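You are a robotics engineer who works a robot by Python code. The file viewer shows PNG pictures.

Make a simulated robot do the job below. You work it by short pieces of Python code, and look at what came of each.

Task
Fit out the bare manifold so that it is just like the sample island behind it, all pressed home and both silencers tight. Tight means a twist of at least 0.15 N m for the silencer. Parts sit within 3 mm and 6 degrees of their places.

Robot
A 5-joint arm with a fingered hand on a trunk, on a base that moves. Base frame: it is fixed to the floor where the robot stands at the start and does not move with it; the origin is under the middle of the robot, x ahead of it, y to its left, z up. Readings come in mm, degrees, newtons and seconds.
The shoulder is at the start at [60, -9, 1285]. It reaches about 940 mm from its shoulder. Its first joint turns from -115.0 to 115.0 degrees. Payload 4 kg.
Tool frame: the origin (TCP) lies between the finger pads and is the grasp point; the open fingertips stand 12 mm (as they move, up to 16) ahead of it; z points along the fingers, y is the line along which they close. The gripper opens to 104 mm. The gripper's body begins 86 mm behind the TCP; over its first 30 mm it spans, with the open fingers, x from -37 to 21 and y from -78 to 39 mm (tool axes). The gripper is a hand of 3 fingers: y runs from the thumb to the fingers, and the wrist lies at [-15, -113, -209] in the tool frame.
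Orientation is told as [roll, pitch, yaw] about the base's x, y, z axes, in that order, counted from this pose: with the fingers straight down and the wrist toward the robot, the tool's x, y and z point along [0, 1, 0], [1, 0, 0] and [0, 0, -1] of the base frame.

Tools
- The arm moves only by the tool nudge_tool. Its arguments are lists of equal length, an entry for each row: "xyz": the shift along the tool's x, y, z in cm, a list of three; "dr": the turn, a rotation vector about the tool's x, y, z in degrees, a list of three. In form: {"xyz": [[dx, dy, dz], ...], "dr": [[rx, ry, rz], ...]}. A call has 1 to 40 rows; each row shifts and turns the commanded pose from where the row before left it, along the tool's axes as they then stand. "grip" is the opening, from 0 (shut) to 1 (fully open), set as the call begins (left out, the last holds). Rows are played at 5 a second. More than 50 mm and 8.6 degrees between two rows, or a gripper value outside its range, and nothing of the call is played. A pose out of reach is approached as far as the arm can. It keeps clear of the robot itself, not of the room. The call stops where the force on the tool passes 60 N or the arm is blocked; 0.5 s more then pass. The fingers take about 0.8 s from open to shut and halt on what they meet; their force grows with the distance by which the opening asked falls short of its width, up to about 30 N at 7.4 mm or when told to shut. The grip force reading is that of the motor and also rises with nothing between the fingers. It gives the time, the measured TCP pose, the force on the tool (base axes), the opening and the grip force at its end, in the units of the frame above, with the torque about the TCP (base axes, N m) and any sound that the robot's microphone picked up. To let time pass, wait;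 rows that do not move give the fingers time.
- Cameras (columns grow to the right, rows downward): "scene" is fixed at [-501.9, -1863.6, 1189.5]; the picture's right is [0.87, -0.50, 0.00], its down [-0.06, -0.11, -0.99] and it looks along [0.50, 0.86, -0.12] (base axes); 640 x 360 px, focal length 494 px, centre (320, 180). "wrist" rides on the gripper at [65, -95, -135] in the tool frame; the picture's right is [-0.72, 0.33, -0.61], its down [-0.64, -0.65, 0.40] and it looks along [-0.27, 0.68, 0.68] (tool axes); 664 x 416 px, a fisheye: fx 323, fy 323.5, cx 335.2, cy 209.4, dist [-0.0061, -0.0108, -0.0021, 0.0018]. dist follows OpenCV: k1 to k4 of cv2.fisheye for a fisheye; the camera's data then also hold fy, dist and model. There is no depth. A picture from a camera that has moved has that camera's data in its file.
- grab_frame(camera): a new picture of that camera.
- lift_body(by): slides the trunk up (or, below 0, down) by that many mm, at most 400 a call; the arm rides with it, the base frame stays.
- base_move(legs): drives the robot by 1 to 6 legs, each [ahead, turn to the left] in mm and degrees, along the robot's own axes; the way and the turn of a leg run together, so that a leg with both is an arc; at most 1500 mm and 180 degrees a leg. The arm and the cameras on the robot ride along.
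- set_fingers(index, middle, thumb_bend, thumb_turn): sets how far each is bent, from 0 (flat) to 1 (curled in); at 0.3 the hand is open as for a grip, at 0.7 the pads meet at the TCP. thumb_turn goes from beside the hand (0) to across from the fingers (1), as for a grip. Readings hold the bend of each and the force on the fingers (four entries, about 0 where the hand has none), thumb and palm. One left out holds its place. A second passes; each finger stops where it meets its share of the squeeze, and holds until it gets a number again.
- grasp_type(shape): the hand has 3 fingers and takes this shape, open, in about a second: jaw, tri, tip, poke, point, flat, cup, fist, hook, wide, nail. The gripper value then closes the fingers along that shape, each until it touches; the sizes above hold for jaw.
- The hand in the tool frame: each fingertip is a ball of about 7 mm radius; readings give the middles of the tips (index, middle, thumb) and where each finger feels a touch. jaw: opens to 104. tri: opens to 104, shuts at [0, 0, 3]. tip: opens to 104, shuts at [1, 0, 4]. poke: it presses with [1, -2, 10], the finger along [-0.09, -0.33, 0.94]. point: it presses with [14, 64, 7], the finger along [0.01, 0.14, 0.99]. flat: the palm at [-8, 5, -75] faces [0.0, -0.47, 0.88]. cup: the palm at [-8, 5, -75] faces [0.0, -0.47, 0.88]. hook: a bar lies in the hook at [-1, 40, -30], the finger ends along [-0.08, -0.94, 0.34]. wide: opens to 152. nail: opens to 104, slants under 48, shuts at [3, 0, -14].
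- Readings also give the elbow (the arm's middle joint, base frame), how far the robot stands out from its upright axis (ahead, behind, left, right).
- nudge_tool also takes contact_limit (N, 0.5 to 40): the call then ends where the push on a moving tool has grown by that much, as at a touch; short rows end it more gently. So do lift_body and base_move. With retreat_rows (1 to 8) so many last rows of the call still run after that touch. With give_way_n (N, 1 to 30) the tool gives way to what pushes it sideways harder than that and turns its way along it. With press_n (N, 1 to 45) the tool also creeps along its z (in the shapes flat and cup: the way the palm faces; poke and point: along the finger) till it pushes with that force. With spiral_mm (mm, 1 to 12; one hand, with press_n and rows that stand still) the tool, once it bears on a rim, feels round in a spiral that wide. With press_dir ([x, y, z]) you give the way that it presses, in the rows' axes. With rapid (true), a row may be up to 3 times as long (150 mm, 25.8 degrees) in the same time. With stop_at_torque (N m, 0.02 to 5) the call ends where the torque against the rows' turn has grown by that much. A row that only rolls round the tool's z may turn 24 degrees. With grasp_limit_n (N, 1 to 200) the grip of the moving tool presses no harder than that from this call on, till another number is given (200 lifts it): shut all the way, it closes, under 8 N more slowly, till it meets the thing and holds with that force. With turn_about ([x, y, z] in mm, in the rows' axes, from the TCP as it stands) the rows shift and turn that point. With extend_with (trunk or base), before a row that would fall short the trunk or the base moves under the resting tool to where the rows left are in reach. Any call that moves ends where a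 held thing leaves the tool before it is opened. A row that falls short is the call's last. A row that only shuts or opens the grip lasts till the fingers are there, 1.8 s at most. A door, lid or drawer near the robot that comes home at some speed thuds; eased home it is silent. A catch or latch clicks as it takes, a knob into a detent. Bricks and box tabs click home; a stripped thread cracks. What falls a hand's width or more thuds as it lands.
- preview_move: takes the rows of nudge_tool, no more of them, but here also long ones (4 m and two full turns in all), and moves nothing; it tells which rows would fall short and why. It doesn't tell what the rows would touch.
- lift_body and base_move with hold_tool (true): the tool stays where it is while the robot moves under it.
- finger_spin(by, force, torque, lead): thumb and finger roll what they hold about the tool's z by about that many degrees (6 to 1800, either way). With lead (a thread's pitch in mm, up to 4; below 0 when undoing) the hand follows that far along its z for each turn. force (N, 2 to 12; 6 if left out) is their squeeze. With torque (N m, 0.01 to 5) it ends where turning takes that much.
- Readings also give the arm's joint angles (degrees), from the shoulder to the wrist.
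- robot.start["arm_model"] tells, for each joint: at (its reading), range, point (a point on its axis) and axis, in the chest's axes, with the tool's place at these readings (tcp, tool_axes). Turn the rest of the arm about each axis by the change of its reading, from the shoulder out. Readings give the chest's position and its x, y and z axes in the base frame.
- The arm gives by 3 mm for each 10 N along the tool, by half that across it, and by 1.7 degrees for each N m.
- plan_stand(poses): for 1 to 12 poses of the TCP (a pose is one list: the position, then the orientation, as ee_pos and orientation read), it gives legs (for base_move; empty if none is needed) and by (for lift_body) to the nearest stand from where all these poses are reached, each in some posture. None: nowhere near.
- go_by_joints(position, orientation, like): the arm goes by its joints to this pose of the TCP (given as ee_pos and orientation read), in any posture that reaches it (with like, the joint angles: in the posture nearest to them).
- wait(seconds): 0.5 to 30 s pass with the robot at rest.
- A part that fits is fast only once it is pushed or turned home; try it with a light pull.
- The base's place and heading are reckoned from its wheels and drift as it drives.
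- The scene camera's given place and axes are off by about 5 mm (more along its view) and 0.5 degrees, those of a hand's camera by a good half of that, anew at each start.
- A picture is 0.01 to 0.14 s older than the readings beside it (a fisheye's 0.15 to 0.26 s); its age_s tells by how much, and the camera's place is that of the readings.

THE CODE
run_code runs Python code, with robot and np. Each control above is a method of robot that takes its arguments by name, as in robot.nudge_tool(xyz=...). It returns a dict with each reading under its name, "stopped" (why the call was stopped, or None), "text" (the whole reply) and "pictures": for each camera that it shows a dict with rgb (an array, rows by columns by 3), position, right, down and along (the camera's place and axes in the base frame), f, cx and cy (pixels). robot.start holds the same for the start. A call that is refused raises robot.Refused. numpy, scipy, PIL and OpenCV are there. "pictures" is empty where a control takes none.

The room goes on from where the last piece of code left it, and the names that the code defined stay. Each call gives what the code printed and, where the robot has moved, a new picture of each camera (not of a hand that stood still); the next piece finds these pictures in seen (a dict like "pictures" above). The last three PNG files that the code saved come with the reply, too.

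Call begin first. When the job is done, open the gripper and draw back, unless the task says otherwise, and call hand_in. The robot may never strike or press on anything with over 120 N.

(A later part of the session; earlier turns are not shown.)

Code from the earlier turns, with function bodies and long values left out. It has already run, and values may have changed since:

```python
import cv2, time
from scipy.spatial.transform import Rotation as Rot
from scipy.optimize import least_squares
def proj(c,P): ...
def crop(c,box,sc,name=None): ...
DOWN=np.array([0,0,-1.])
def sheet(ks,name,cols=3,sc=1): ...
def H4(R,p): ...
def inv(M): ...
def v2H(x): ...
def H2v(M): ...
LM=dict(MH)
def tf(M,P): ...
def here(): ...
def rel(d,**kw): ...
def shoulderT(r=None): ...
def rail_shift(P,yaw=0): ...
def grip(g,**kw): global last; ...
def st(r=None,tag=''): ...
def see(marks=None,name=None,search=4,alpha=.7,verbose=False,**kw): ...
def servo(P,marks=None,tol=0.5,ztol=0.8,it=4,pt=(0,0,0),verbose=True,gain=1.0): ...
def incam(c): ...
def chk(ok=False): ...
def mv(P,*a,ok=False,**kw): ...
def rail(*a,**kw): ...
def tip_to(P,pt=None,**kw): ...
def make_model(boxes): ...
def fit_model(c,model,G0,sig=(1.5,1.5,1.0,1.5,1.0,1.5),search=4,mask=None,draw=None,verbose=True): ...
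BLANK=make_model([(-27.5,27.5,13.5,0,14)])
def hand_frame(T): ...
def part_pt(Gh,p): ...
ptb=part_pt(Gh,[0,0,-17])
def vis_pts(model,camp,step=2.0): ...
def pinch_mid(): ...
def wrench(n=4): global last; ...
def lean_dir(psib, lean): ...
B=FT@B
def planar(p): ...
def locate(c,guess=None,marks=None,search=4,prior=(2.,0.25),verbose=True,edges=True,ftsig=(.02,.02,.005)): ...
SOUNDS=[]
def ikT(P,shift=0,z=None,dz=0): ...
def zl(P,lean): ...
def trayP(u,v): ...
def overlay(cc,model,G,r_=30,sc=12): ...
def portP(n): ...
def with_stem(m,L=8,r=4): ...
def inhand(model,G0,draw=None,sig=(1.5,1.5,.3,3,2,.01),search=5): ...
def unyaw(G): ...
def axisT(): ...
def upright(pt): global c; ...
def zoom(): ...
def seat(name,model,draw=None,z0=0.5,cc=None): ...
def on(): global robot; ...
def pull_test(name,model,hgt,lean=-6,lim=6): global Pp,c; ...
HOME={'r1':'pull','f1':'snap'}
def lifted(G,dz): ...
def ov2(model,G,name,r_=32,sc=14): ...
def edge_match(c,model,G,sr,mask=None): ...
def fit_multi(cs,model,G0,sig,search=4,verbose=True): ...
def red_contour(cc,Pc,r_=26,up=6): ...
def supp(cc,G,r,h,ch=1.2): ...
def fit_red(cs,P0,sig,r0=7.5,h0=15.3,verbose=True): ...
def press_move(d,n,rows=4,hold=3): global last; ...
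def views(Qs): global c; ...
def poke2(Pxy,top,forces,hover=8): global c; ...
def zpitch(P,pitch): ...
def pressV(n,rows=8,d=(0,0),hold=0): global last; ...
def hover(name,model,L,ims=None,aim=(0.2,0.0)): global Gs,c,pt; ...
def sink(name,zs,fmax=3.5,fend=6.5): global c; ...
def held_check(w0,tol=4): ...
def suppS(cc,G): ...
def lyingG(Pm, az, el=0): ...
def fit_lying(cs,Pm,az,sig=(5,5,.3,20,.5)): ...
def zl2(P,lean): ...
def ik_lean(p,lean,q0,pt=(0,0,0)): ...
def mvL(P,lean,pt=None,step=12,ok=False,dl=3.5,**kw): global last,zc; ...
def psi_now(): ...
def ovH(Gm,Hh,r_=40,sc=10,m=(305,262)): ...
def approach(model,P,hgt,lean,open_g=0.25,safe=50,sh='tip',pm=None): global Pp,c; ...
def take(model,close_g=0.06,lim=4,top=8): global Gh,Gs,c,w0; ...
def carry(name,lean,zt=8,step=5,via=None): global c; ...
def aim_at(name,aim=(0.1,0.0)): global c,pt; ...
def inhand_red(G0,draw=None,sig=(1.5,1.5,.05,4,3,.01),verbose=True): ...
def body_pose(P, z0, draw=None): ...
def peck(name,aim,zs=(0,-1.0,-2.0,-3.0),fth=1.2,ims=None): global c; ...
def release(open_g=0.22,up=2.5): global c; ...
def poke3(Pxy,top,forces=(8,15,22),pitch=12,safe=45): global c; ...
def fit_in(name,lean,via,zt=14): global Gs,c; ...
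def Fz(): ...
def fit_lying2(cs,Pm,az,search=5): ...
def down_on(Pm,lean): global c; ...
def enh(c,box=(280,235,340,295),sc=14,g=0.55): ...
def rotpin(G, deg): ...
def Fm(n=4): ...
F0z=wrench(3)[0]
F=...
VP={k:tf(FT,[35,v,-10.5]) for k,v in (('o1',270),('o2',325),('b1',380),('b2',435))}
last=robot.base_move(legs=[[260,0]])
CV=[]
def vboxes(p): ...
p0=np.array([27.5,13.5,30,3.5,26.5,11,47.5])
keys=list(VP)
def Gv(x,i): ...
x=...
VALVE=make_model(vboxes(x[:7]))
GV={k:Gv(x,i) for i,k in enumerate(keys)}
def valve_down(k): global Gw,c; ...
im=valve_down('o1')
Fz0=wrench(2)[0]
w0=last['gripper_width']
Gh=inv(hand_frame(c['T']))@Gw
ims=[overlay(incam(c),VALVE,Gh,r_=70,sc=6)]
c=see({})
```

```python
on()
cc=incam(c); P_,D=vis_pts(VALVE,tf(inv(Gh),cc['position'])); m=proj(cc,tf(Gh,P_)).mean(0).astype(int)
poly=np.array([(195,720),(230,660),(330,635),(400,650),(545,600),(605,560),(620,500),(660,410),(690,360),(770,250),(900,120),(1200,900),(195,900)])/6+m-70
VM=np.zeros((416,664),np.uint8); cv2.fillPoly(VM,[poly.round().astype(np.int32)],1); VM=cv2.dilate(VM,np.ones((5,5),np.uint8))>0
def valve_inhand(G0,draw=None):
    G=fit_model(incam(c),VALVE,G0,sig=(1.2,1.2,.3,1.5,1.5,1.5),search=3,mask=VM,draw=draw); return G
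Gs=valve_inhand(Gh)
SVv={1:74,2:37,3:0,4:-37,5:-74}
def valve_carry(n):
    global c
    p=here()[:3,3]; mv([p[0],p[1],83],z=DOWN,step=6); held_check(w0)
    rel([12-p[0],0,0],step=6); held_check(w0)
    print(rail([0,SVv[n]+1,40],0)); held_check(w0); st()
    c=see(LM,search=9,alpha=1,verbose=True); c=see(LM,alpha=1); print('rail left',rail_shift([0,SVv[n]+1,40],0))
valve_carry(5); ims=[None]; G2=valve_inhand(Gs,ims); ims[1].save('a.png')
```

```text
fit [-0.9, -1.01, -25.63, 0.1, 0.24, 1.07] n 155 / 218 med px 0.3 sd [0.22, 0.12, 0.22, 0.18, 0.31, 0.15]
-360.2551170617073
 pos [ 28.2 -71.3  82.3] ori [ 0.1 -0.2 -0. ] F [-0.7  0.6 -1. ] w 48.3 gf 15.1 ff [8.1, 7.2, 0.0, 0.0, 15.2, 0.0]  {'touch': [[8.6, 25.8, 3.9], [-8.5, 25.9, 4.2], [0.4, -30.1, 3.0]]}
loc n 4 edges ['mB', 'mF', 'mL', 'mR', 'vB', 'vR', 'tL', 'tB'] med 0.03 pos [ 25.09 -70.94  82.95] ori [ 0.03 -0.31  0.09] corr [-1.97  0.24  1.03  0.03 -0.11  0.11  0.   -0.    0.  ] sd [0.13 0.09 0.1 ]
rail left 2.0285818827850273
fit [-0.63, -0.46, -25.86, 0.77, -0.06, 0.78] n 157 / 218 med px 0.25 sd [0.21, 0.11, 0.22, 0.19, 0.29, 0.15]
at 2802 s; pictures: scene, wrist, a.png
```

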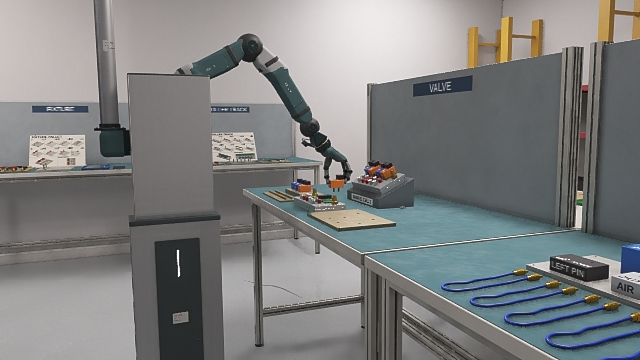

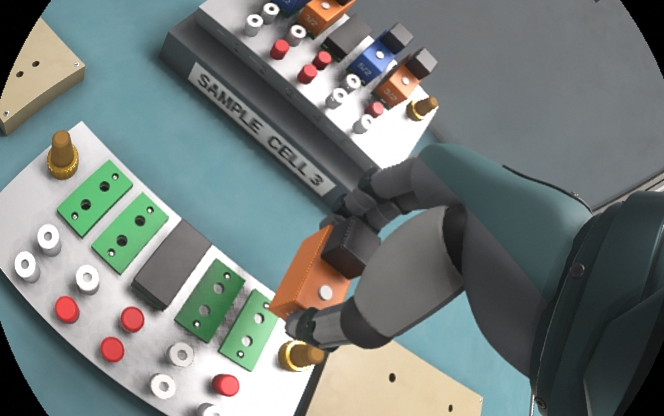

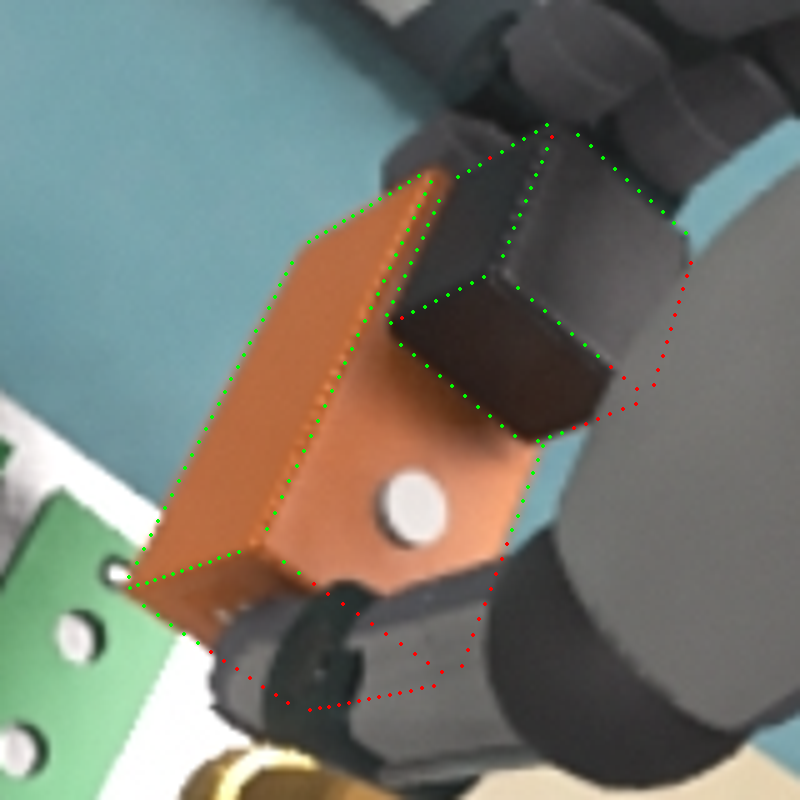

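```python
on()
Gs=G2.copy()
def valve_pose(): return H2v(hand_frame(c['T'])@Gs)
def valve_aim(n):
    global c,Gs,ptb
    yw=-H2v(Gs)[5]; sh=rail_shift([0,SVv[n]+1,40],yw)
    if abs(sh)>4: rail([0,SVv[n]+1,40],yw); held_check(w0); c=see(LM,search=6,alpha=1)
    ptb=part_pt(Gs,[0,0,-17]); tip_to([0,SVv[n],25],pt=ptb,step=6); c=see(LM,alpha=1); tip_to([0,SVv[n],14],pt=ptb,step=4,contact_limit=4); c=see(LM,alpha=1)
    Gs=valve_inhand(Gs); ptb=part_pt(Gs,[0,0,-17])
    c=servo([0,SVv[n],10],LM,tol=.35,ztol=1.2,pt=ptb,it=6,gain=.7,verbose=False); print('pegs',(tf(c['T'],ptb)-[0,SVv[n],0]).round(2),'valve',valve_pose().round(2),len(c['obs']))
valve_aim(5)
sc_=robot.grab_frame(camera='scene')['pictures']['scene']
sheet([crop(sc_,(300,160,360,220),14),crop(c,(215,215,355,355),6)],'a.png',2)
```

```text
fit [-0.77, -0.15, -25.82, 1.4, 0.05, 0.78] n 155 / 218 med px 0.28 sd [0.22, 0.12, 0.22, 0.18, 0.31, 0.15]
pegs [-0.53 -0.41 10.5 ] valve [ -0.6  -74.8   27.5    1.33  -0.25  -0.23] 2
at 2814 s; pictures: scene, wrist, a.png
```

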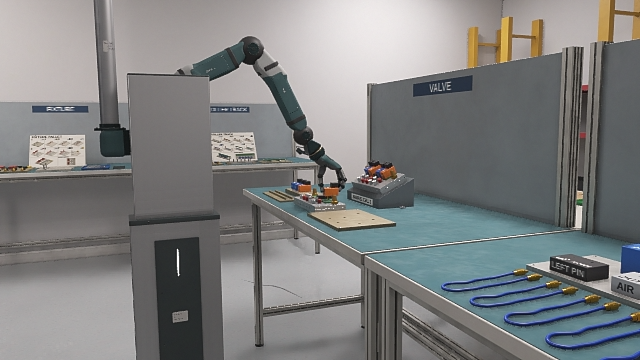

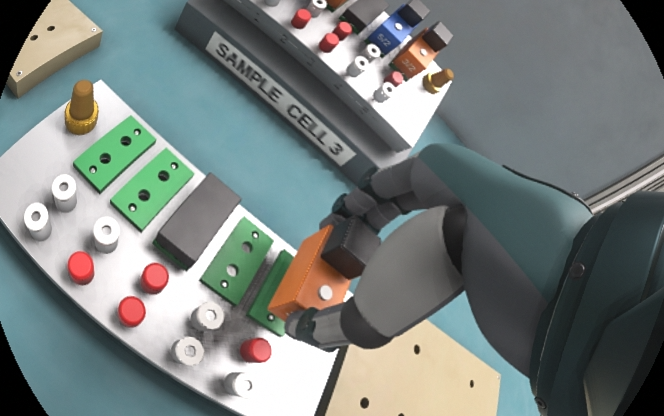

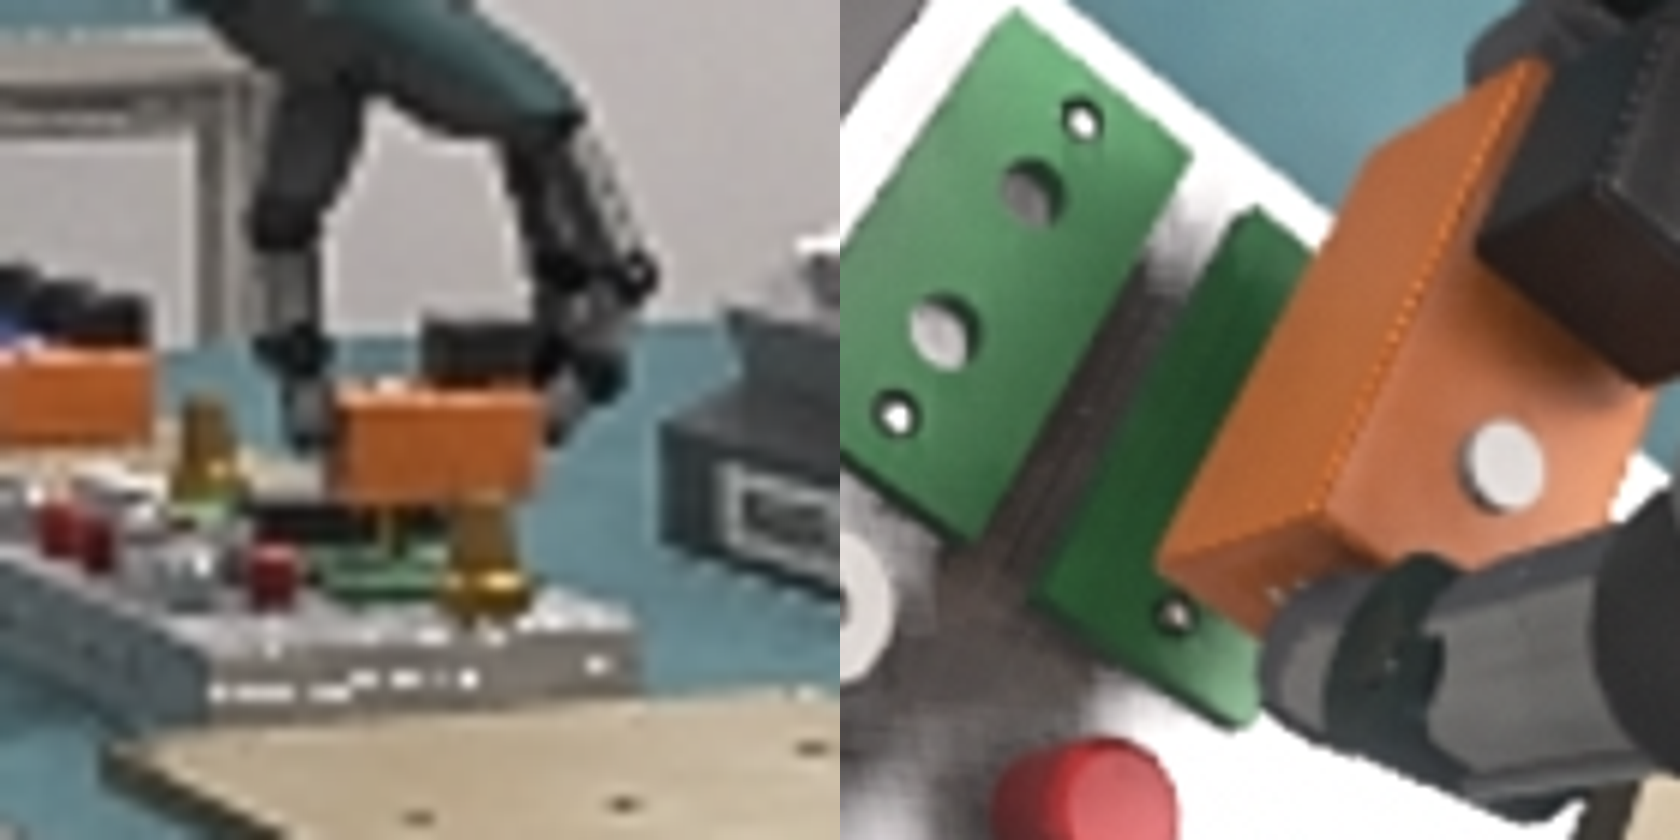

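```python
sheet([overlay(incam(c),VALVE,Gh,r_=62,sc=7),overlay(incam(c),VALVE,Gs,r_=62,sc=7)],'a.png',2); st(); print(last['fingertips'])
```

```text
pos [  0.  -74.7  53.3] ori [ 0.1 -0.1 -1. ] F [ 0.2  0.  -1. ] w 48.3 gf 15.1 ff [8.2, 7.1, 0.0, 0.1, 15.2, 0.1]  {'touch': [[9.4, 26.5, 4.3], [-8.3, 26.0, 4.9], [-0.6, -30.4, 3.3]]}
[[9.2, 30.1, 4.4], [-7.1, 31.3, 4.0], [0.1, -33.8, 2.8]]
at 2814 s; pictures: a.png
```

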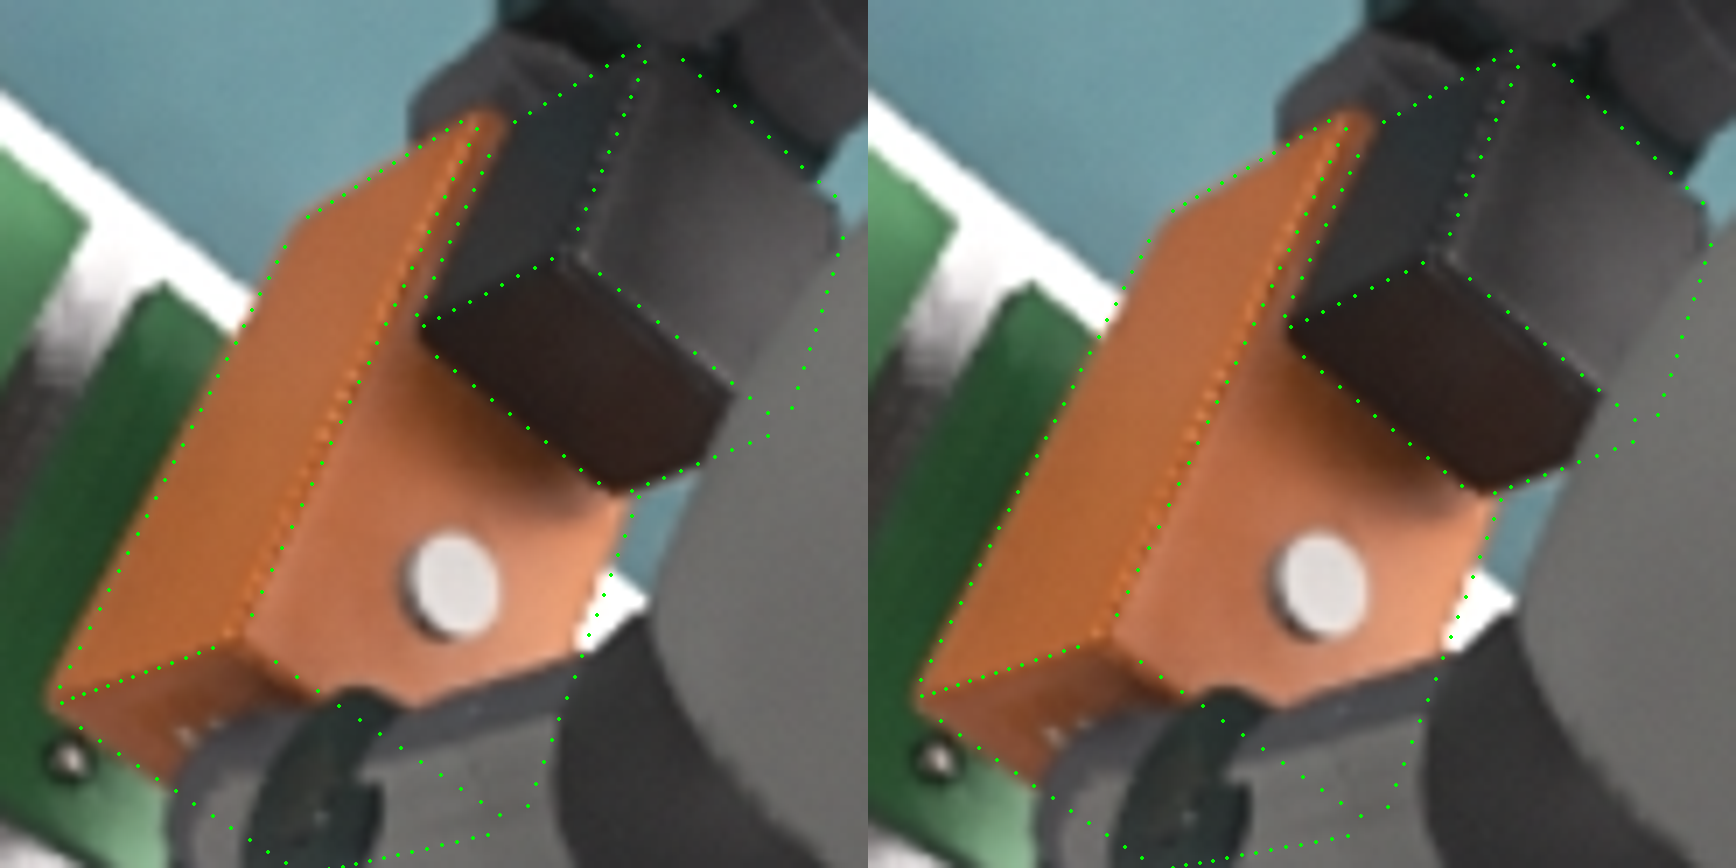

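```python
on()
Gs=v2H(0.7*H2v(Gs)+0.3*H2v(Gh)); ptb=part_pt(Gs,[0,0,-17])
def valve_sink(n,zs,fmax=5,aim=None):
    global c,F
    T0=np.array([0,SVv[n]],float)+(0 if aim is None else np.array(aim)); n0=len(SOUNDS)
    for z in zs:
        p=tf(c['T'],ptb); e=T0-p[:2]; e=np.where(np.abs(e)>.3,e*.5,0)
        if p[2]<3: e=np.clip(np.where(np.abs(F[:2])>.8,F[:2]*.15,0),-.4,.4)+e*.3
        rel([e[0],e[1],float(np.clip(z-p[2],-3,-.5))],step=.8,hold=4,contact_limit=fmax+3,ok=True); stp=last['stopped']
        F=(B[:3,:3]@np.array(last['mean force'] if not stp and 'mean force' in last else last['ft_force']))-F0z; c=see(LM); p=tf(c['T'],ptb)-[0,SVv[n],0]
        print(p.round(2),F.round(1),last['gripper_width'],last['grip_force'])
        if len(SOUNDS)>n0: return 'sound'
        if stp or F[2]>fmax or np.hypot(*F[:2])>4 or last['grip_force']<5: return 'force'
    return 'end'
F0z=wrench(3)[0]; F=np.zeros(3)
print(valve_sink(5,[8,6.3,5,3.5,2,0.5,-1,-2.5,-4.5,-6.5],fmax=4))
overlay(incam(c),VALVE,Gs,r_=70,sc=6).save('a.png')
```

```text
[ 0.03 -0.69  6.76] [-0.2 -0.1 -0.1] 48.3 14.8
[0.53 0.27 6.26] [-0.2  0.4 -0.1] 48.3 14.7
[-0.18  0.6   4.67] [-0.2  0.1  0.1] 48.3 14.8
[-0.17  0.59  4.68] [-0.2  0.1  0.1] 48.3 15.2
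[-0.43  0.84  1.74] [-0.3  0.1 -0.2] 48.3 15.0
[-0.22  0.83 -0.02] [0.  0.2 0.1] 48.3 15.2
[-0.07  0.83 -0.54] [ 0.2 -0.1  0.1] 48.3 14.6
[-0.25 -0.15 -1.9 ] [0.  0.2 1.2] 48.3 14.7
[ 0.16  0.72 -3.37] [-0.4 -0.   3.5] 48.3 15.4
[ 0.64  0.29 -5.86] [-0.8  0.2  5.6] 48.6 15.4
force
at 2836 s; pictures: scene, wrist, a.png
```

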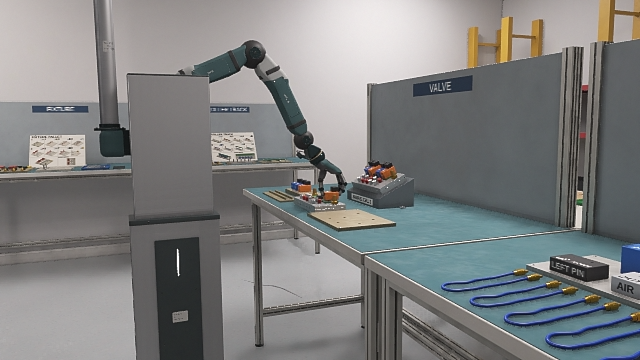

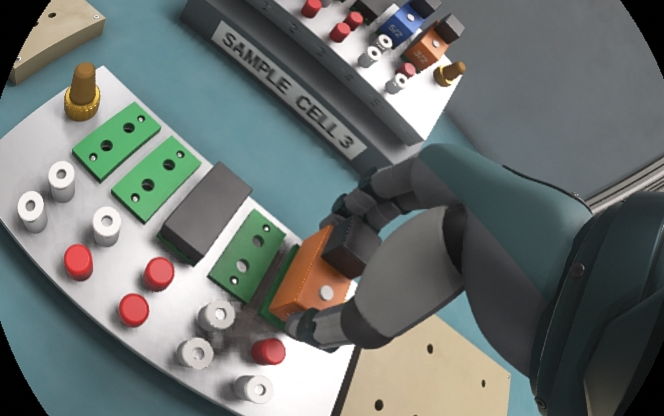

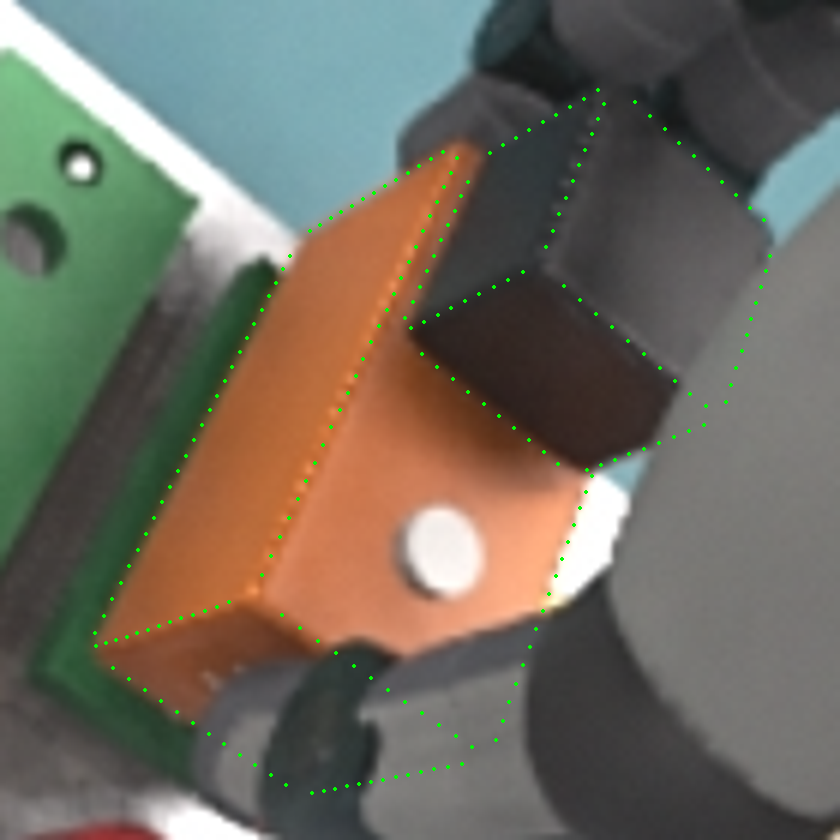

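```python
on()
last=robot.nudge_tool(xyz=[[0,0,0]]*3,dr=[[0,0,0]]*3,grasp_limit_n=22); st(); c=see(LM)
r=valve_sink(5,[-7.5,-9,-10.3,-11.3,-12.2,-13],fmax=17); print(r); st()
overlay(incam(c),VALVE,Gs,r_=70,sc=6).save('a.png')
```

```text
pos [  0.8 -73.4  36.3] ori [ 0.  -0.3 -0.9] F [-0.8 -0.1  3.9] w 47.9 gf 22.1 ff [10.4, 10.2, 0.0, 0.0, 21.5, 0.0]  {'touch': [[9.6, 26.3, 3.5], [-8.7, 25.8, 3.5], [0.6, -30.1, 3.5]]}
[ 0.63  0.52 -6.46] [-0.7  0.1  6.8] 47.9 22.3
[ 0.86  0.54 -7.2 ] [-1.2 -0.   8.8] 48.0 22.1
[ 0.6   0.38 -8.09] [ 0.2  0.1 11.4] 48.0 21.7
   HEARD (2845.4, 'nudge_tool', 'snap')
[  0.77   0.4  -12.6 ] [ 0.   1.6 12.7] 48.3 22.0
sound
 pos [  1.2 -73.6  30.3] ori [ 0.  -0.5 -1. ] F [ 0.2  1.2 11.7] w 48.3 gf 22.0 ff [11.4, 11.4, 0.0, 0.0, 22.3, 0.0]  {'touch': [[8.7, 25.9, 3.9], [-8.9, 25.5, 4.5], [-0.6, -30.4, 2.8]]}
at 2846 s; pictures: scene, wrist, a.png
```

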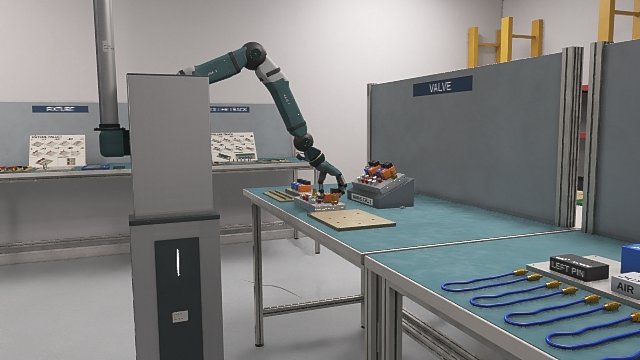

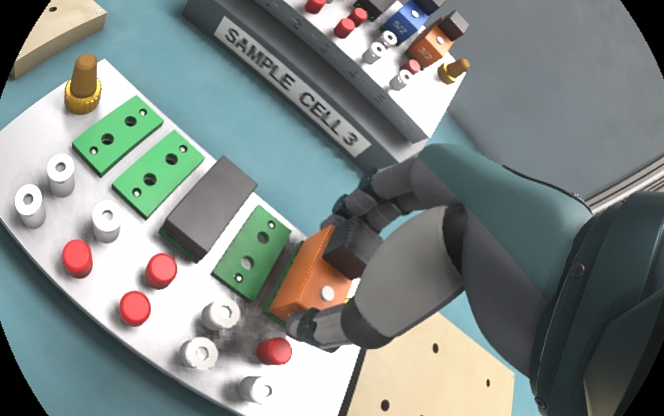

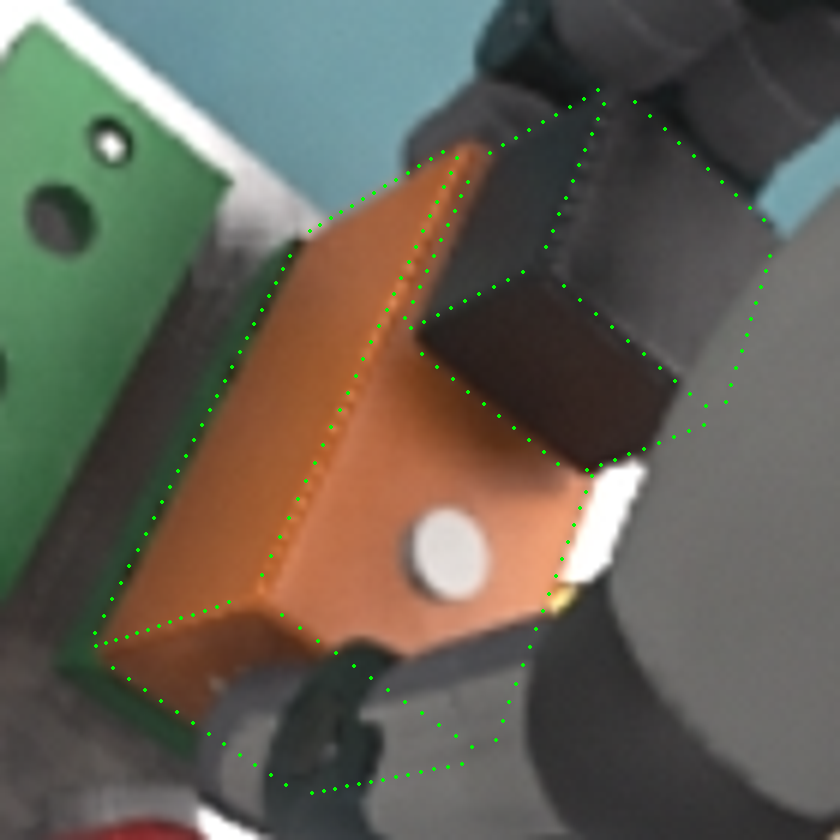

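```python
on()
def valve_release(n):
    global c
    rel([0,0,-1.2],step=.6,hold=4); F=B[:3,:3]@np.array(last['mean force'])-F0z; print('last push',F.round(1))
    for _ in range(4):
        if F[2]<2.5: break
        rel([0,0,min(2.0,F[2]*.13)],step=.8,hold=3); F=B[:3,:3]@np.array(last['mean force'])-F0z
    print('eased',F.round(1)); grip(0.59); st(); rel([0,0,4],step=2,ok=True); grip(0.66); rel([0,0,82-here()[2,3]],step=5,contact_limit=5); c=see(LM,alpha=1)
def valve_seat(n,cs=None,model=None,draw=None):
    G=fit_multi(cs or [c['cT']],model or VALVE,H4(np.eye(3),[0,SVv[n],5.3]),(.3,.3,3,1.5,1.5,1.5),search=3)
    if draw is not None: draw.append(overlay((cs or [c['cT']])[-1],model or VALVE,G,r_=60,sc=7))
    return G
valve_release(5); HOME['v5']='snap'
CS=views([[-15,-95,85],[15,-120,85]]); ims=[]; G=valve_seat(5,CS,draw=ims); valve_seat(3,CS,BLANK,draw=ims); sheet(ims,'a.png',2)
```

```text
last push [ 0.3  1.6 15. ]
eased [2.5 1.  3.4]
 pos [  0.7 -73.2  30.9] ori [ 0.2 -0.1 -1.1] F [0.4 0.2 0.5] w 63.9 gf 0.1 ff [0.0, 0.0, 0.0, 0.0, 0.0, 0.1]  
multi [-0.22, -72.88, 4.9, 2.07, 1.05, 0.38] med px 0.31 sd [0.12, 0.08, 0.22, 0.14, 0.19, 0.12]
multi [-0.39, -0.21, 7.19, -0.42, -0.22, 0.08] med px 0.27 sd [0.16, 0.07, 0.3, 0.38, 0.32, 0.13]
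at 2860 s; pictures: scene, wrist, a.png
```

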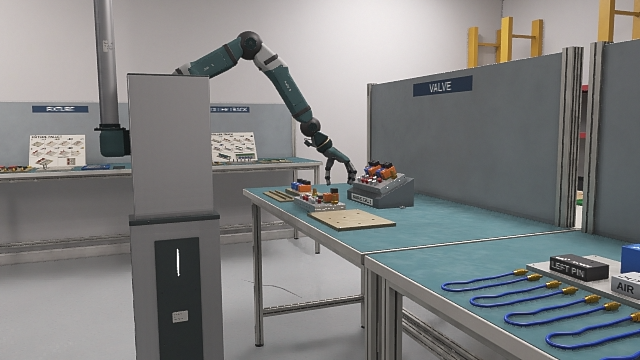

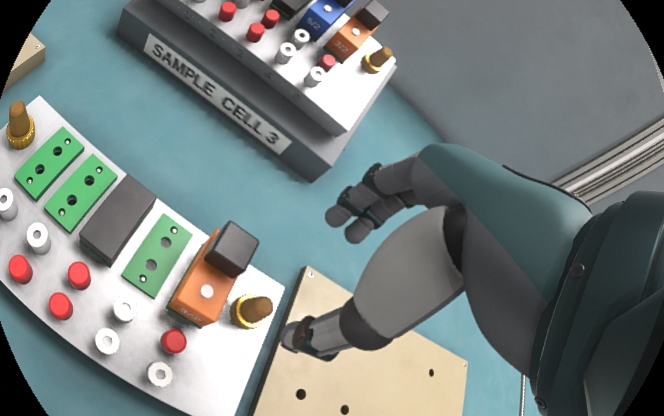

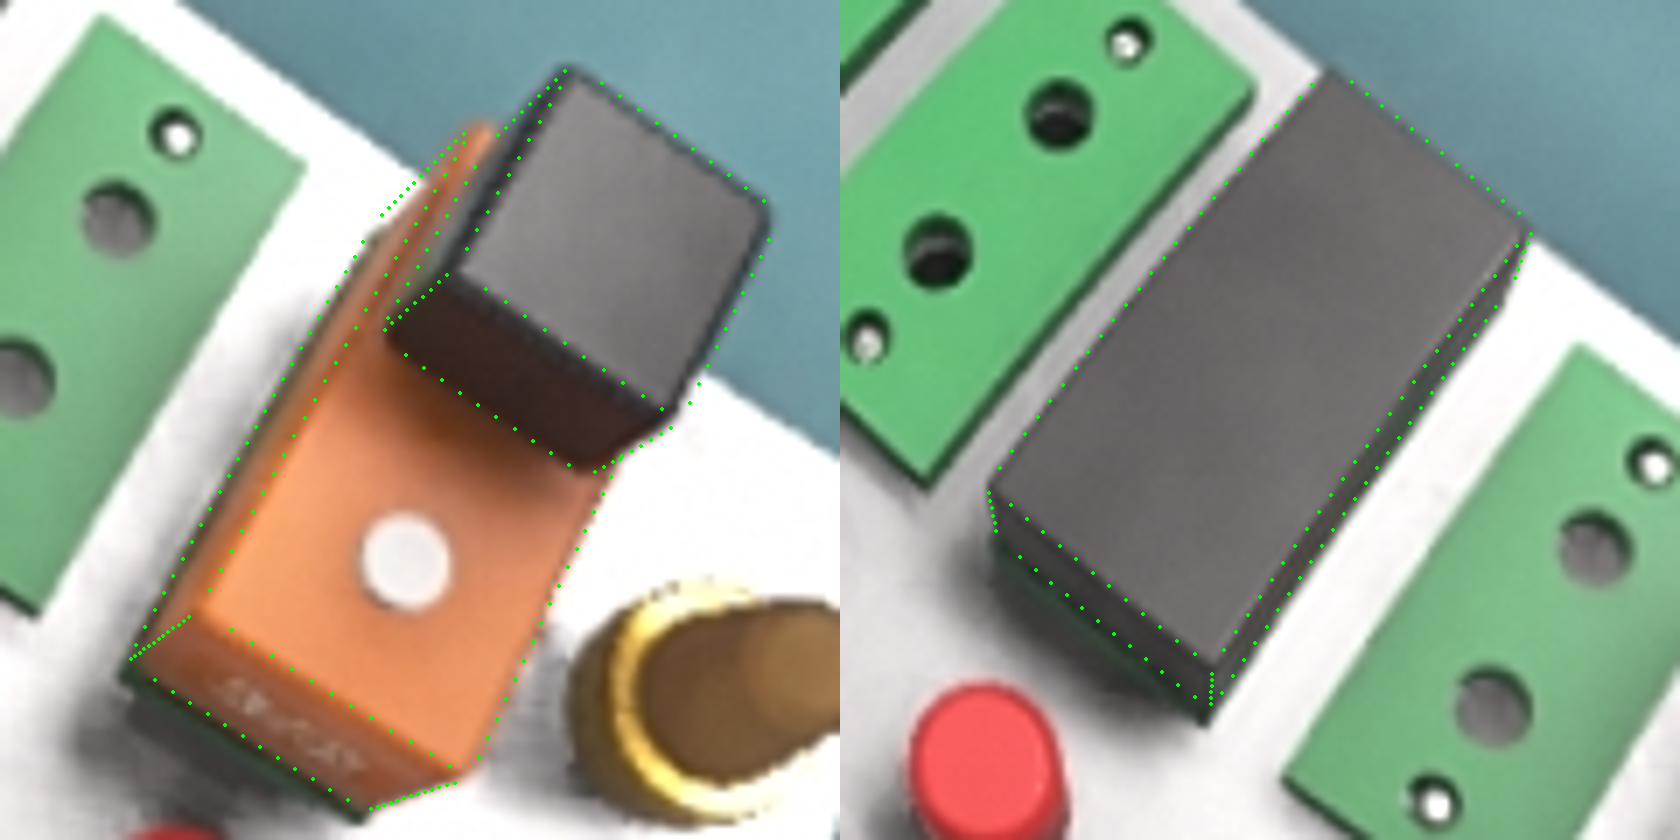

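```python
on()
HG=27.3
def valve_down(k):
    global c,Gw
    G=GV[k]; P=G[:3,3].copy()
    if abs(last['gripper_width']-71)>3: grip(0.68)
    if here()[2,3]<80: rel([0,0,85-here()[2,3]],step=10)
    sh=rail_shift(P+[0,.6,25],0.8)
    if abs(sh)>2:
        mv([P[0]-5+0.03*sh,P[1]-sh,85],z=DOWN,step=20); rail(P+[0,.6,25],0.8); c=see({},search=9,alpha=1); c=see({},alpha=1,verbose=True)
        if abs(rail_shift(P+[0,.6,25],0.8))>6: rail(P+[0,.6,25],0.8); c=see({},search=9,alpha=1)
    mv(P+[0,.6,78],z=DOWN,step=15); c=servo(P+[0,.6,72],{},tol=1,ztol=2.5,verbose=False)
    Gw=fit_model(c['cT'],VALVE,G,sig=(1,1,.2,.2,.2,1)); P=Gw[:3,3].copy(); assert np.linalg.norm(P-G[:3,3])<2
    rel(P+[0,.6,HG+1.5]-c['T'][:3,3],step=4,contact_limit=4)
    c=servo(P+[0.3,.6,HG],{},tol=.6,ztol=.7,gain=.8,verbose=False); ims=[None]
    Gw=fit_model(c['cT'],VALVE,Gw,sig=(1,1,.2,.2,.2,1),draw=ims); print('tcp-valve',(c['T'][:3,3]-Gw[:3,3]).round(2),psi_now()); st()
    return ims[1]
def valve_take():
    global c,Gh,Gs,w0
    grip(0.40,grasp_limit_n=15); st(); chk(); w0=last['gripper_width']
    c=see({}); Gh=inv(hand_frame(c['T']))@Gw; print(H2v(Gh).round(2))
    for k in range(4):
        rel([0,0,5],step=1.25,contact_limit=8); held_check(w0)
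    rel([0,0,6],step=2); held_check(w0); st(); c=see({}); Gs=valve_inhand(Gh); return overlay(incam(c),VALVE,Gs,r_=80,sc=5)
im=valve_down('b1'); assert np.abs((c['T'][:3,3]-Gw[:3,3])-[.3,.6,HG]).max()<1.6
im2=valve_take(); sheet([im,im2],'a.png',2)
```

```text
loc n 0 edges ['gB', 'gL', 'vB', 'vF', 'vR', 'vL'] med 0.02 pos [ 27.78 389.78  85.47] ori [-0.04  0.08  0.54] corr [-0.11  0.1  -0.06 -0.04 -0.12  0.01  0.   -0.   -0.  ] sd [0.29 0.25 0.3 ]
fit [31.62, 399.12, -10.58, 0.12, 0.1, 0.88] n 212 / 218 med px 0.23 sd [0.13, 0.09, 0.17, 0.13, 0.15, 0.15]
fit [31.79, 399.17, -10.88, -0.04, 0.05, 0.52] n 180 / 218 med px 0.38 sd [0.15, 0.09, 0.16, 0.13, 0.16, 0.18]
tcp-valve [-0.46  0.24 27.12] [ 0.6 -0.   0. ]
 pos [ 31.6 399.5  16.4] ori [0.  0.2 0.6] F [-0.4 -0.3  0. ] w 68.7 gf 0.0 ff [0.0, 0.1, 0.0, 0.0, 0.0, 0.1]  
 pos [ 31.5 399.5  16.2] ori [0.  0.2 0.6] F [ 0.5 -0.1  0. ] w 49.4 gf 14.8 ff [7.0, 7.2, 0.1, 0.0, 13.8, 0.0]  {'touch': [[9.0, 27.0, 3.6], [-8.4, 26.5, 3.8], [0.0, -28.4, 3.2]]}
[  0.18  -0.24 -26.69  -0.06   0.11  -0.03]
 pos [ 32.8 398.5  28.5] ori [0.  0.3 0.6] F [ 2.  -0.7  2.2] w 41.6 gf 13.3 ff [5.4, 6.6, 0.0, 0.0, 13.9, 0.0] STOP stopped in row 4: the force on the tool changed by as much as was asked; the commanded pos {'touch': [[8.4, 22.5, 3.6], [-7.9, 22.8, 3.9], [-5.3, -32.0, 9.8]]}
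Traceback (most recent call last):
  File "code251", line 23, in valve_take
    rel([0,0,5],step=1.25,contact_limit=8); held_check(w0)
    ~~~^^^^^^^^^^^^^^^^^^^^^^^^^^^^^^^^^^^
  File "code18", line 50, in rel
    p=here()[:3,3]; return mv(p+np.array(d,float),frm=p,**kw)
                           ~~^^^^^^^^^^^^^^^^^^^^^^^^^^^^^^^^
  File "code36", line 7, in mv
    r=_mv(P,*a,**kw); chk(ok); return r
                      ~~~^^^^
  File "code36", line 4, in chk
    if last['stopped'] and not ok: raise Halt(last['stopped'])
                                   ^^^^^^^^^^^^^^^^^^^^^^^^^^^
Halt: stopped in row 4: the force on the tool changed by as much as was asked; the commanded pose now lies on the row's line, as far along as the tool got
at 2879 s; pictures: scene, wrist
```

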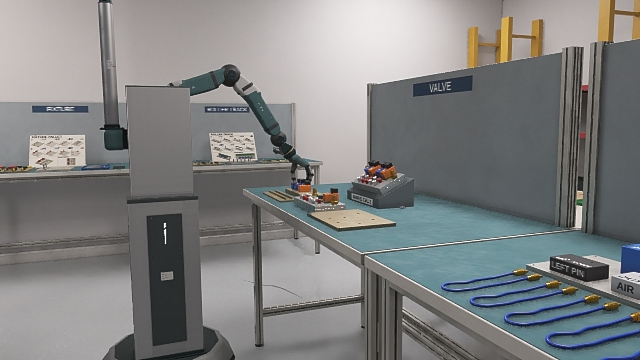

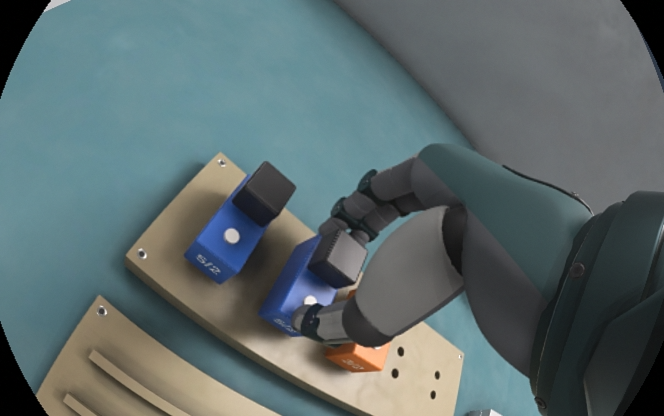

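```python
on(); print(last['fingertips'],last['moment']); ims=[crop(seen['wrist'],(240,200,400,360),5)]
c=see({},alpha=0); Gx=fit_model(c['cT'],VALVE,Gw@H4(np.eye(3),[0,0,2]),sig=(1,1,5,3,3,2),mask=VM,search=5,draw=ims); print(c['T'][:3,3].round(2))
grip(0.68); st(); c=see({},alpha=1); Gx=fit_model(c['cT'],VALVE,Gw,sig=(1,1,5,3,3,2),mask=VM,search=5,draw=ims)
sheet(ims,'a.png',3,sc=.75); print(SOUNDS[-2:])
```

```text
[[8.4, 26.8, 4.3], [-7.3, 27.7, 3.1], [-1.5, -30.0, 3.0]] [-0.04, 0.09, 0.02]
fit [31.45, 398.35, -10.31, 1.93, -3.82, 1.24] n 163 / 218 med px 0.32 sd [0.23, 0.14, 0.38, 0.19, 0.28, 0.19]
[ 32.74 399.09  28.41]
 pos [ 32.7 398.7  28.6] ori [0.  0.2 0.6] F [ 0.5 -0.3  0.6] w 73.5 gf 0.1 ff [0.0, 0.0, 0.0, 0.0, 0.0, 0.1]  
fit [31.58, 398.34, -11.85, 0.47, 0.45, 1.29] n 176 / 218 med px 0.28 sd [0.23, 0.12, 0.32, 0.18, 0.28, 0.16]
[(2735.9, 'nudge_tool', 'snap'), (2845.4, 'nudge_tool', 'snap')]
at 2882 s; pictures: scene, wrist, a.png
```

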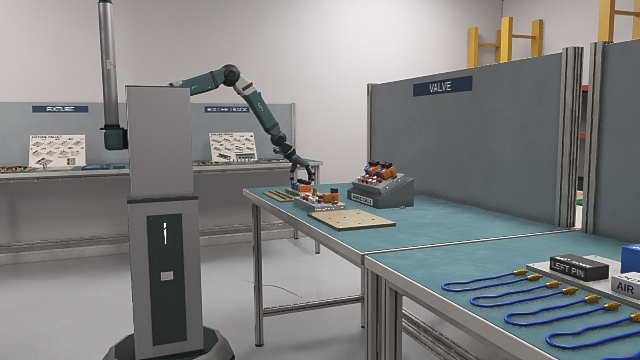

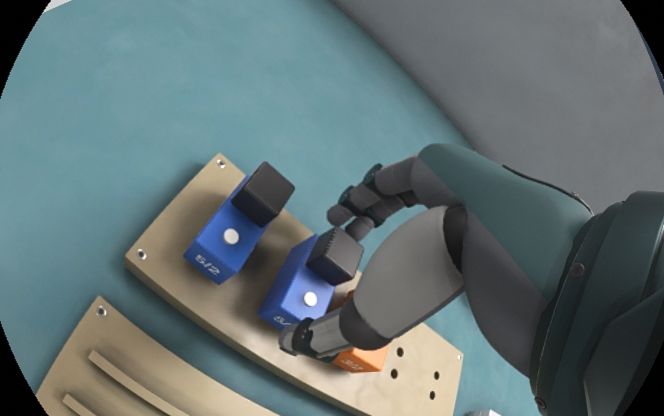

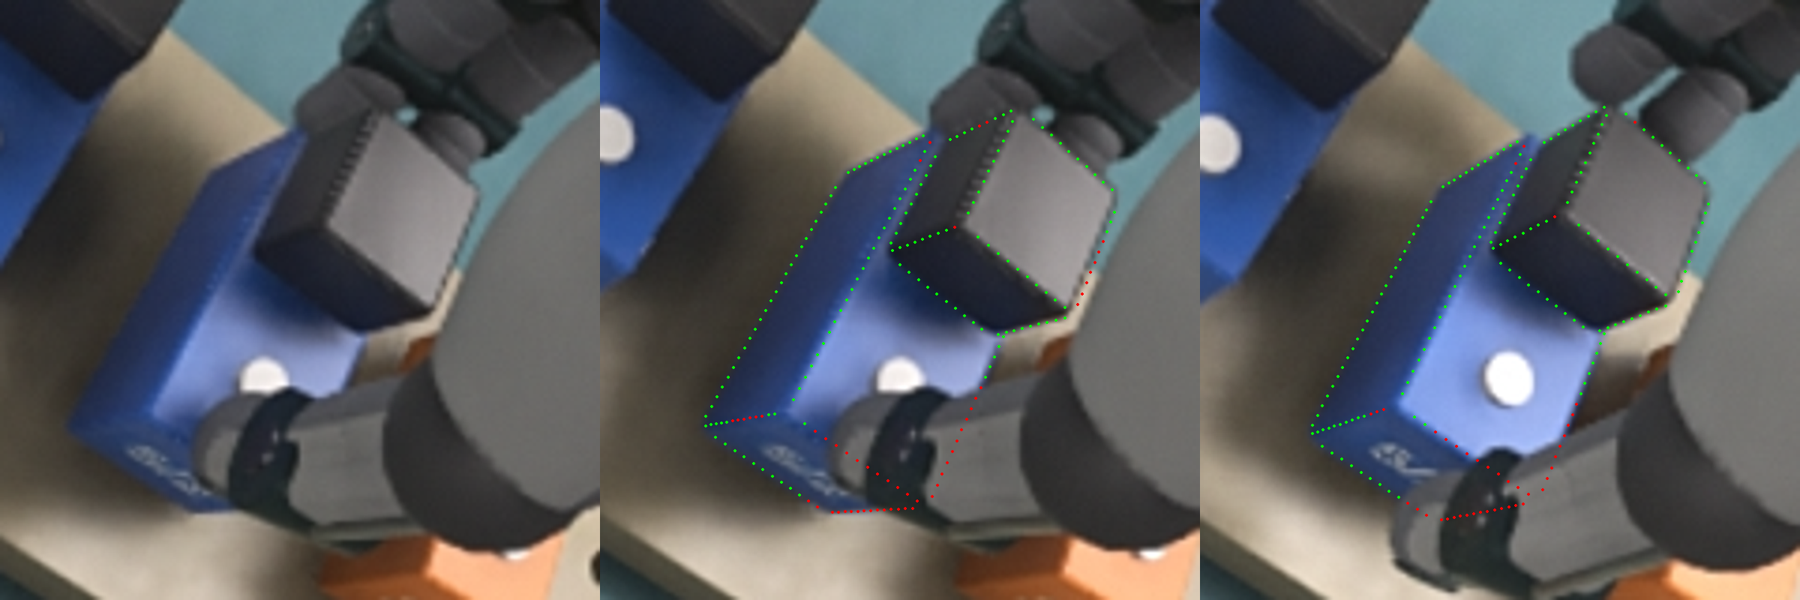

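```python
on()
HG=25.0
Gw=fit_model(c['cT'],VALVE,GV['b1'],sig=(1,1,.2,.2,.2,1),mask=VM); P=Gw[:3,3].copy()
rel(P+[0.3,.6,HG+1]-c['T'][:3,3],step=3,contact_limit=4)
c=servo(P+[0.3,.6,HG],{},tol=.6,ztol=.7,gain=.8,verbose=False); Gw=fit_model(c['cT'],VALVE,Gw,sig=(1,1,.2,.2,.2,1),mask=VM); print('tcp-valve',(c['T'][:3,3]-Gw[:3,3]).round(2),psi_now())
def valve_take(lim=19):
    global c,Gh,Gs,w0,F0z
    F0z=wrench(2)[0]
    grip(0.38,grasp_limit_n=lim); st(); chk(); w0=last['gripper_width']
    c=see({}); Gh=inv(hand_frame(c['T']))@Gw; print(H2v(Gh).round(2)); F=np.zeros(3)
    for k in range(8):
        e=np.clip(np.where(np.abs(F[:2])>.7,F[:2]*.25,0),-.6,.6)
        rel([e[0],e[1],2.5],step=.85,hold=2,contact_limit=6); F=B[:3,:3]@np.array(last['mean force'])-F0z; print('  ',F.round(1),last['gripper_width'],last['grip_force'],last['touch'][2]); held_check(w0,3)
    rel([0,0,6],step=2); held_check(w0); c=see({}); Gs=valve_inhand(Gh); return overlay(incam(c),VALVE,Gs,r_=80,sc=5)
valve_take().save('a.png')
```

```text
fit [31.02, 398.61, -10.71, -0.01, 0.08, 1.18] n 176 / 218 med px 0.26 sd [0.15, 0.09, 0.17, 0.13, 0.16, 0.15]
fit [31.18, 398.58, -10.86, -0.06, 0.08, 1.42] n 143 / 218 med px 0.4 sd [0.17, 0.1, 0.17, 0.13, 0.17, 0.19]
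tcp-valve [-0.43  0.46 25.54] [ 0.6 -0.   0. ]
 pos [ 31.4 398.8  15.1] ori [0.  0.1 0.6] F [ 0.8 -0.3  0.2] w 48.3 gf 18.9 ff [9.2, 11.0, 0.1, 0.1, 18.6, 0.1]  {'touch': [[9.1, 27.6, 3.9], [-7.4, 26.8, 4.4], [0.4, -28.6, 3.0]]}
[ -0.14  -0.04 -25.59  -0.03   0.17   0.87]
   [ 2.9  0.1 -2.3] 47.6 18.9 [0.5, -28.2, 3.5]
   [ 1.3 -0.3 -1.4] 47.4 19.3 [0.8, -28.7, 3.6]
   [ 0.5  0.8 -1.2] 47.4 18.9 [-0.8, -28.2, 3.0]
   [ 1.1  0.3 -1.2] 47.4 19.2 [0.3, -28.7, 3.0]
   [ 0.5  0.2 -1.5] 47.4 19.5 [0.2, -28.6, 2.8]
   [ 0.7  0.4 -1.4] 47.4 19.0 [0.1, -29.3, 3.0]
   [-0.   0.2 -1.1] 47.4 18.9 [-0.7, -28.5, 2.5]
   [-0.1  0.4 -1.4] 47.4 19.3 [0.0, -29.6, 3.4]
fit [-0.46, 0.28, -25.93, 1.88, 0.42, 0.67] n 159 / 218 med px 0.28 sd [0.22, 0.11, 0.22, 0.18, 0.31, 0.15]
at 2900 s; pictures: scene, wrist, a.png
```

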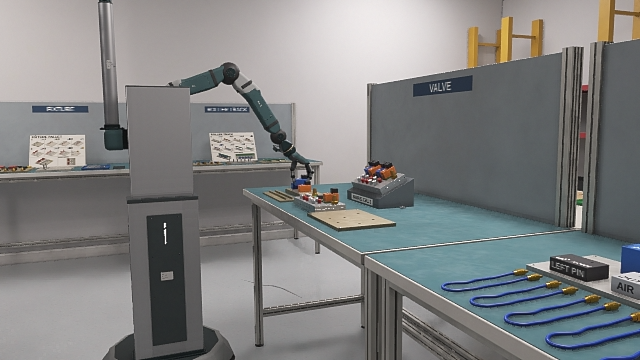

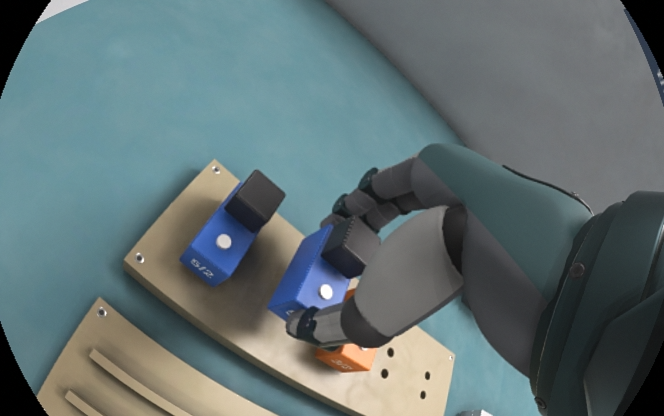

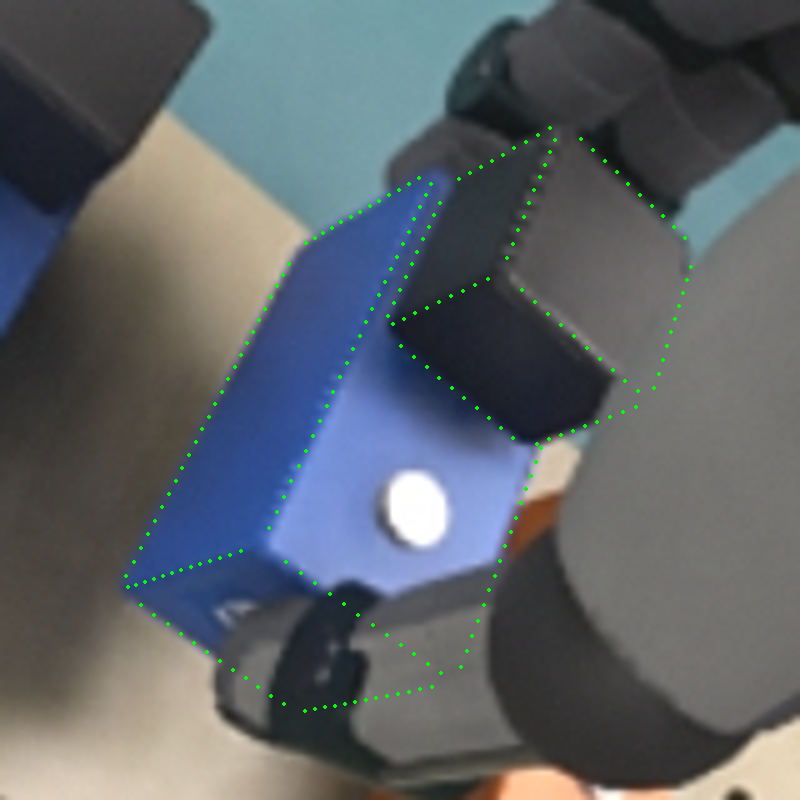

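```python
on()
def valve_carry(n):
    global c
    p=here()[:3,3]; mv([p[0],p[1],88],z=DOWN,step=6); held_check(w0,3)
    rel([8-p[0],0,0],step=6); held_check(w0,3)
    print(rail([0,SVv[n]+.5,40],-H2v(Gs)[5])); held_check(w0,3); st()
    c=see(LM,search=9,alpha=1,verbose=True); c=see(LM,alpha=1)
valve_carry(4); Gs=valve_inhand(Gs); valve_aim(4)
sheet([overlay(incam(c),VALVE,Gs,r_=80,sc=5)],'a.png',1)
```

```text
-420.65049195080735
 pos [ 13.5 -17.9  87.6] ori [0.1 0.1 1. ] F [-0.3 -0.7 -1.5] w 47.8 gf 18.9 ff [8.4, 10.6, 0.0, 0.0, 18.9, 0.0]  {'touch': [[7.3, 26.4, 4.1], [-8.2, 27.4, 5.5], [-0.1, -29.2, 3.2]]}
loc n 1 edges ['mB', 'mF', 'mL', 'mR', 'gB', 'gR', 'vB', 'vF', 'vR', 'tL', 'tB'] med 0.04 pos [ 17.36 -16.61  88.22] ori [-0.05 -0.06  0.81] corr [ 4.15  1.79 -0.12 -0.25 -0.16 -0.2  -0.01 -0.    0.  ] sd [0.19 0.14 0.09]
fit [-0.25, 0.26, -26.13, 2.25, 0.42, 0.62] n 159 / 218 med px 0.25 sd [0.23, 0.12, 0.22, 0.18, 0.31, 0.15]
fit [-0.34, 0.43, -26.14, 2.62, 0.57, 0.55] n 153 / 218 med px 0.26 sd [0.24, 0.12, 0.22, 0.17, 0.3, 0.15]
pegs [-1.000e-02 -9.000e-02  1.045e+01] valve [  0.14 -37.86  27.43   2.58   0.51  -0.7 ] 1
at 2914 s; pictures: scene, wrist, a.png
```

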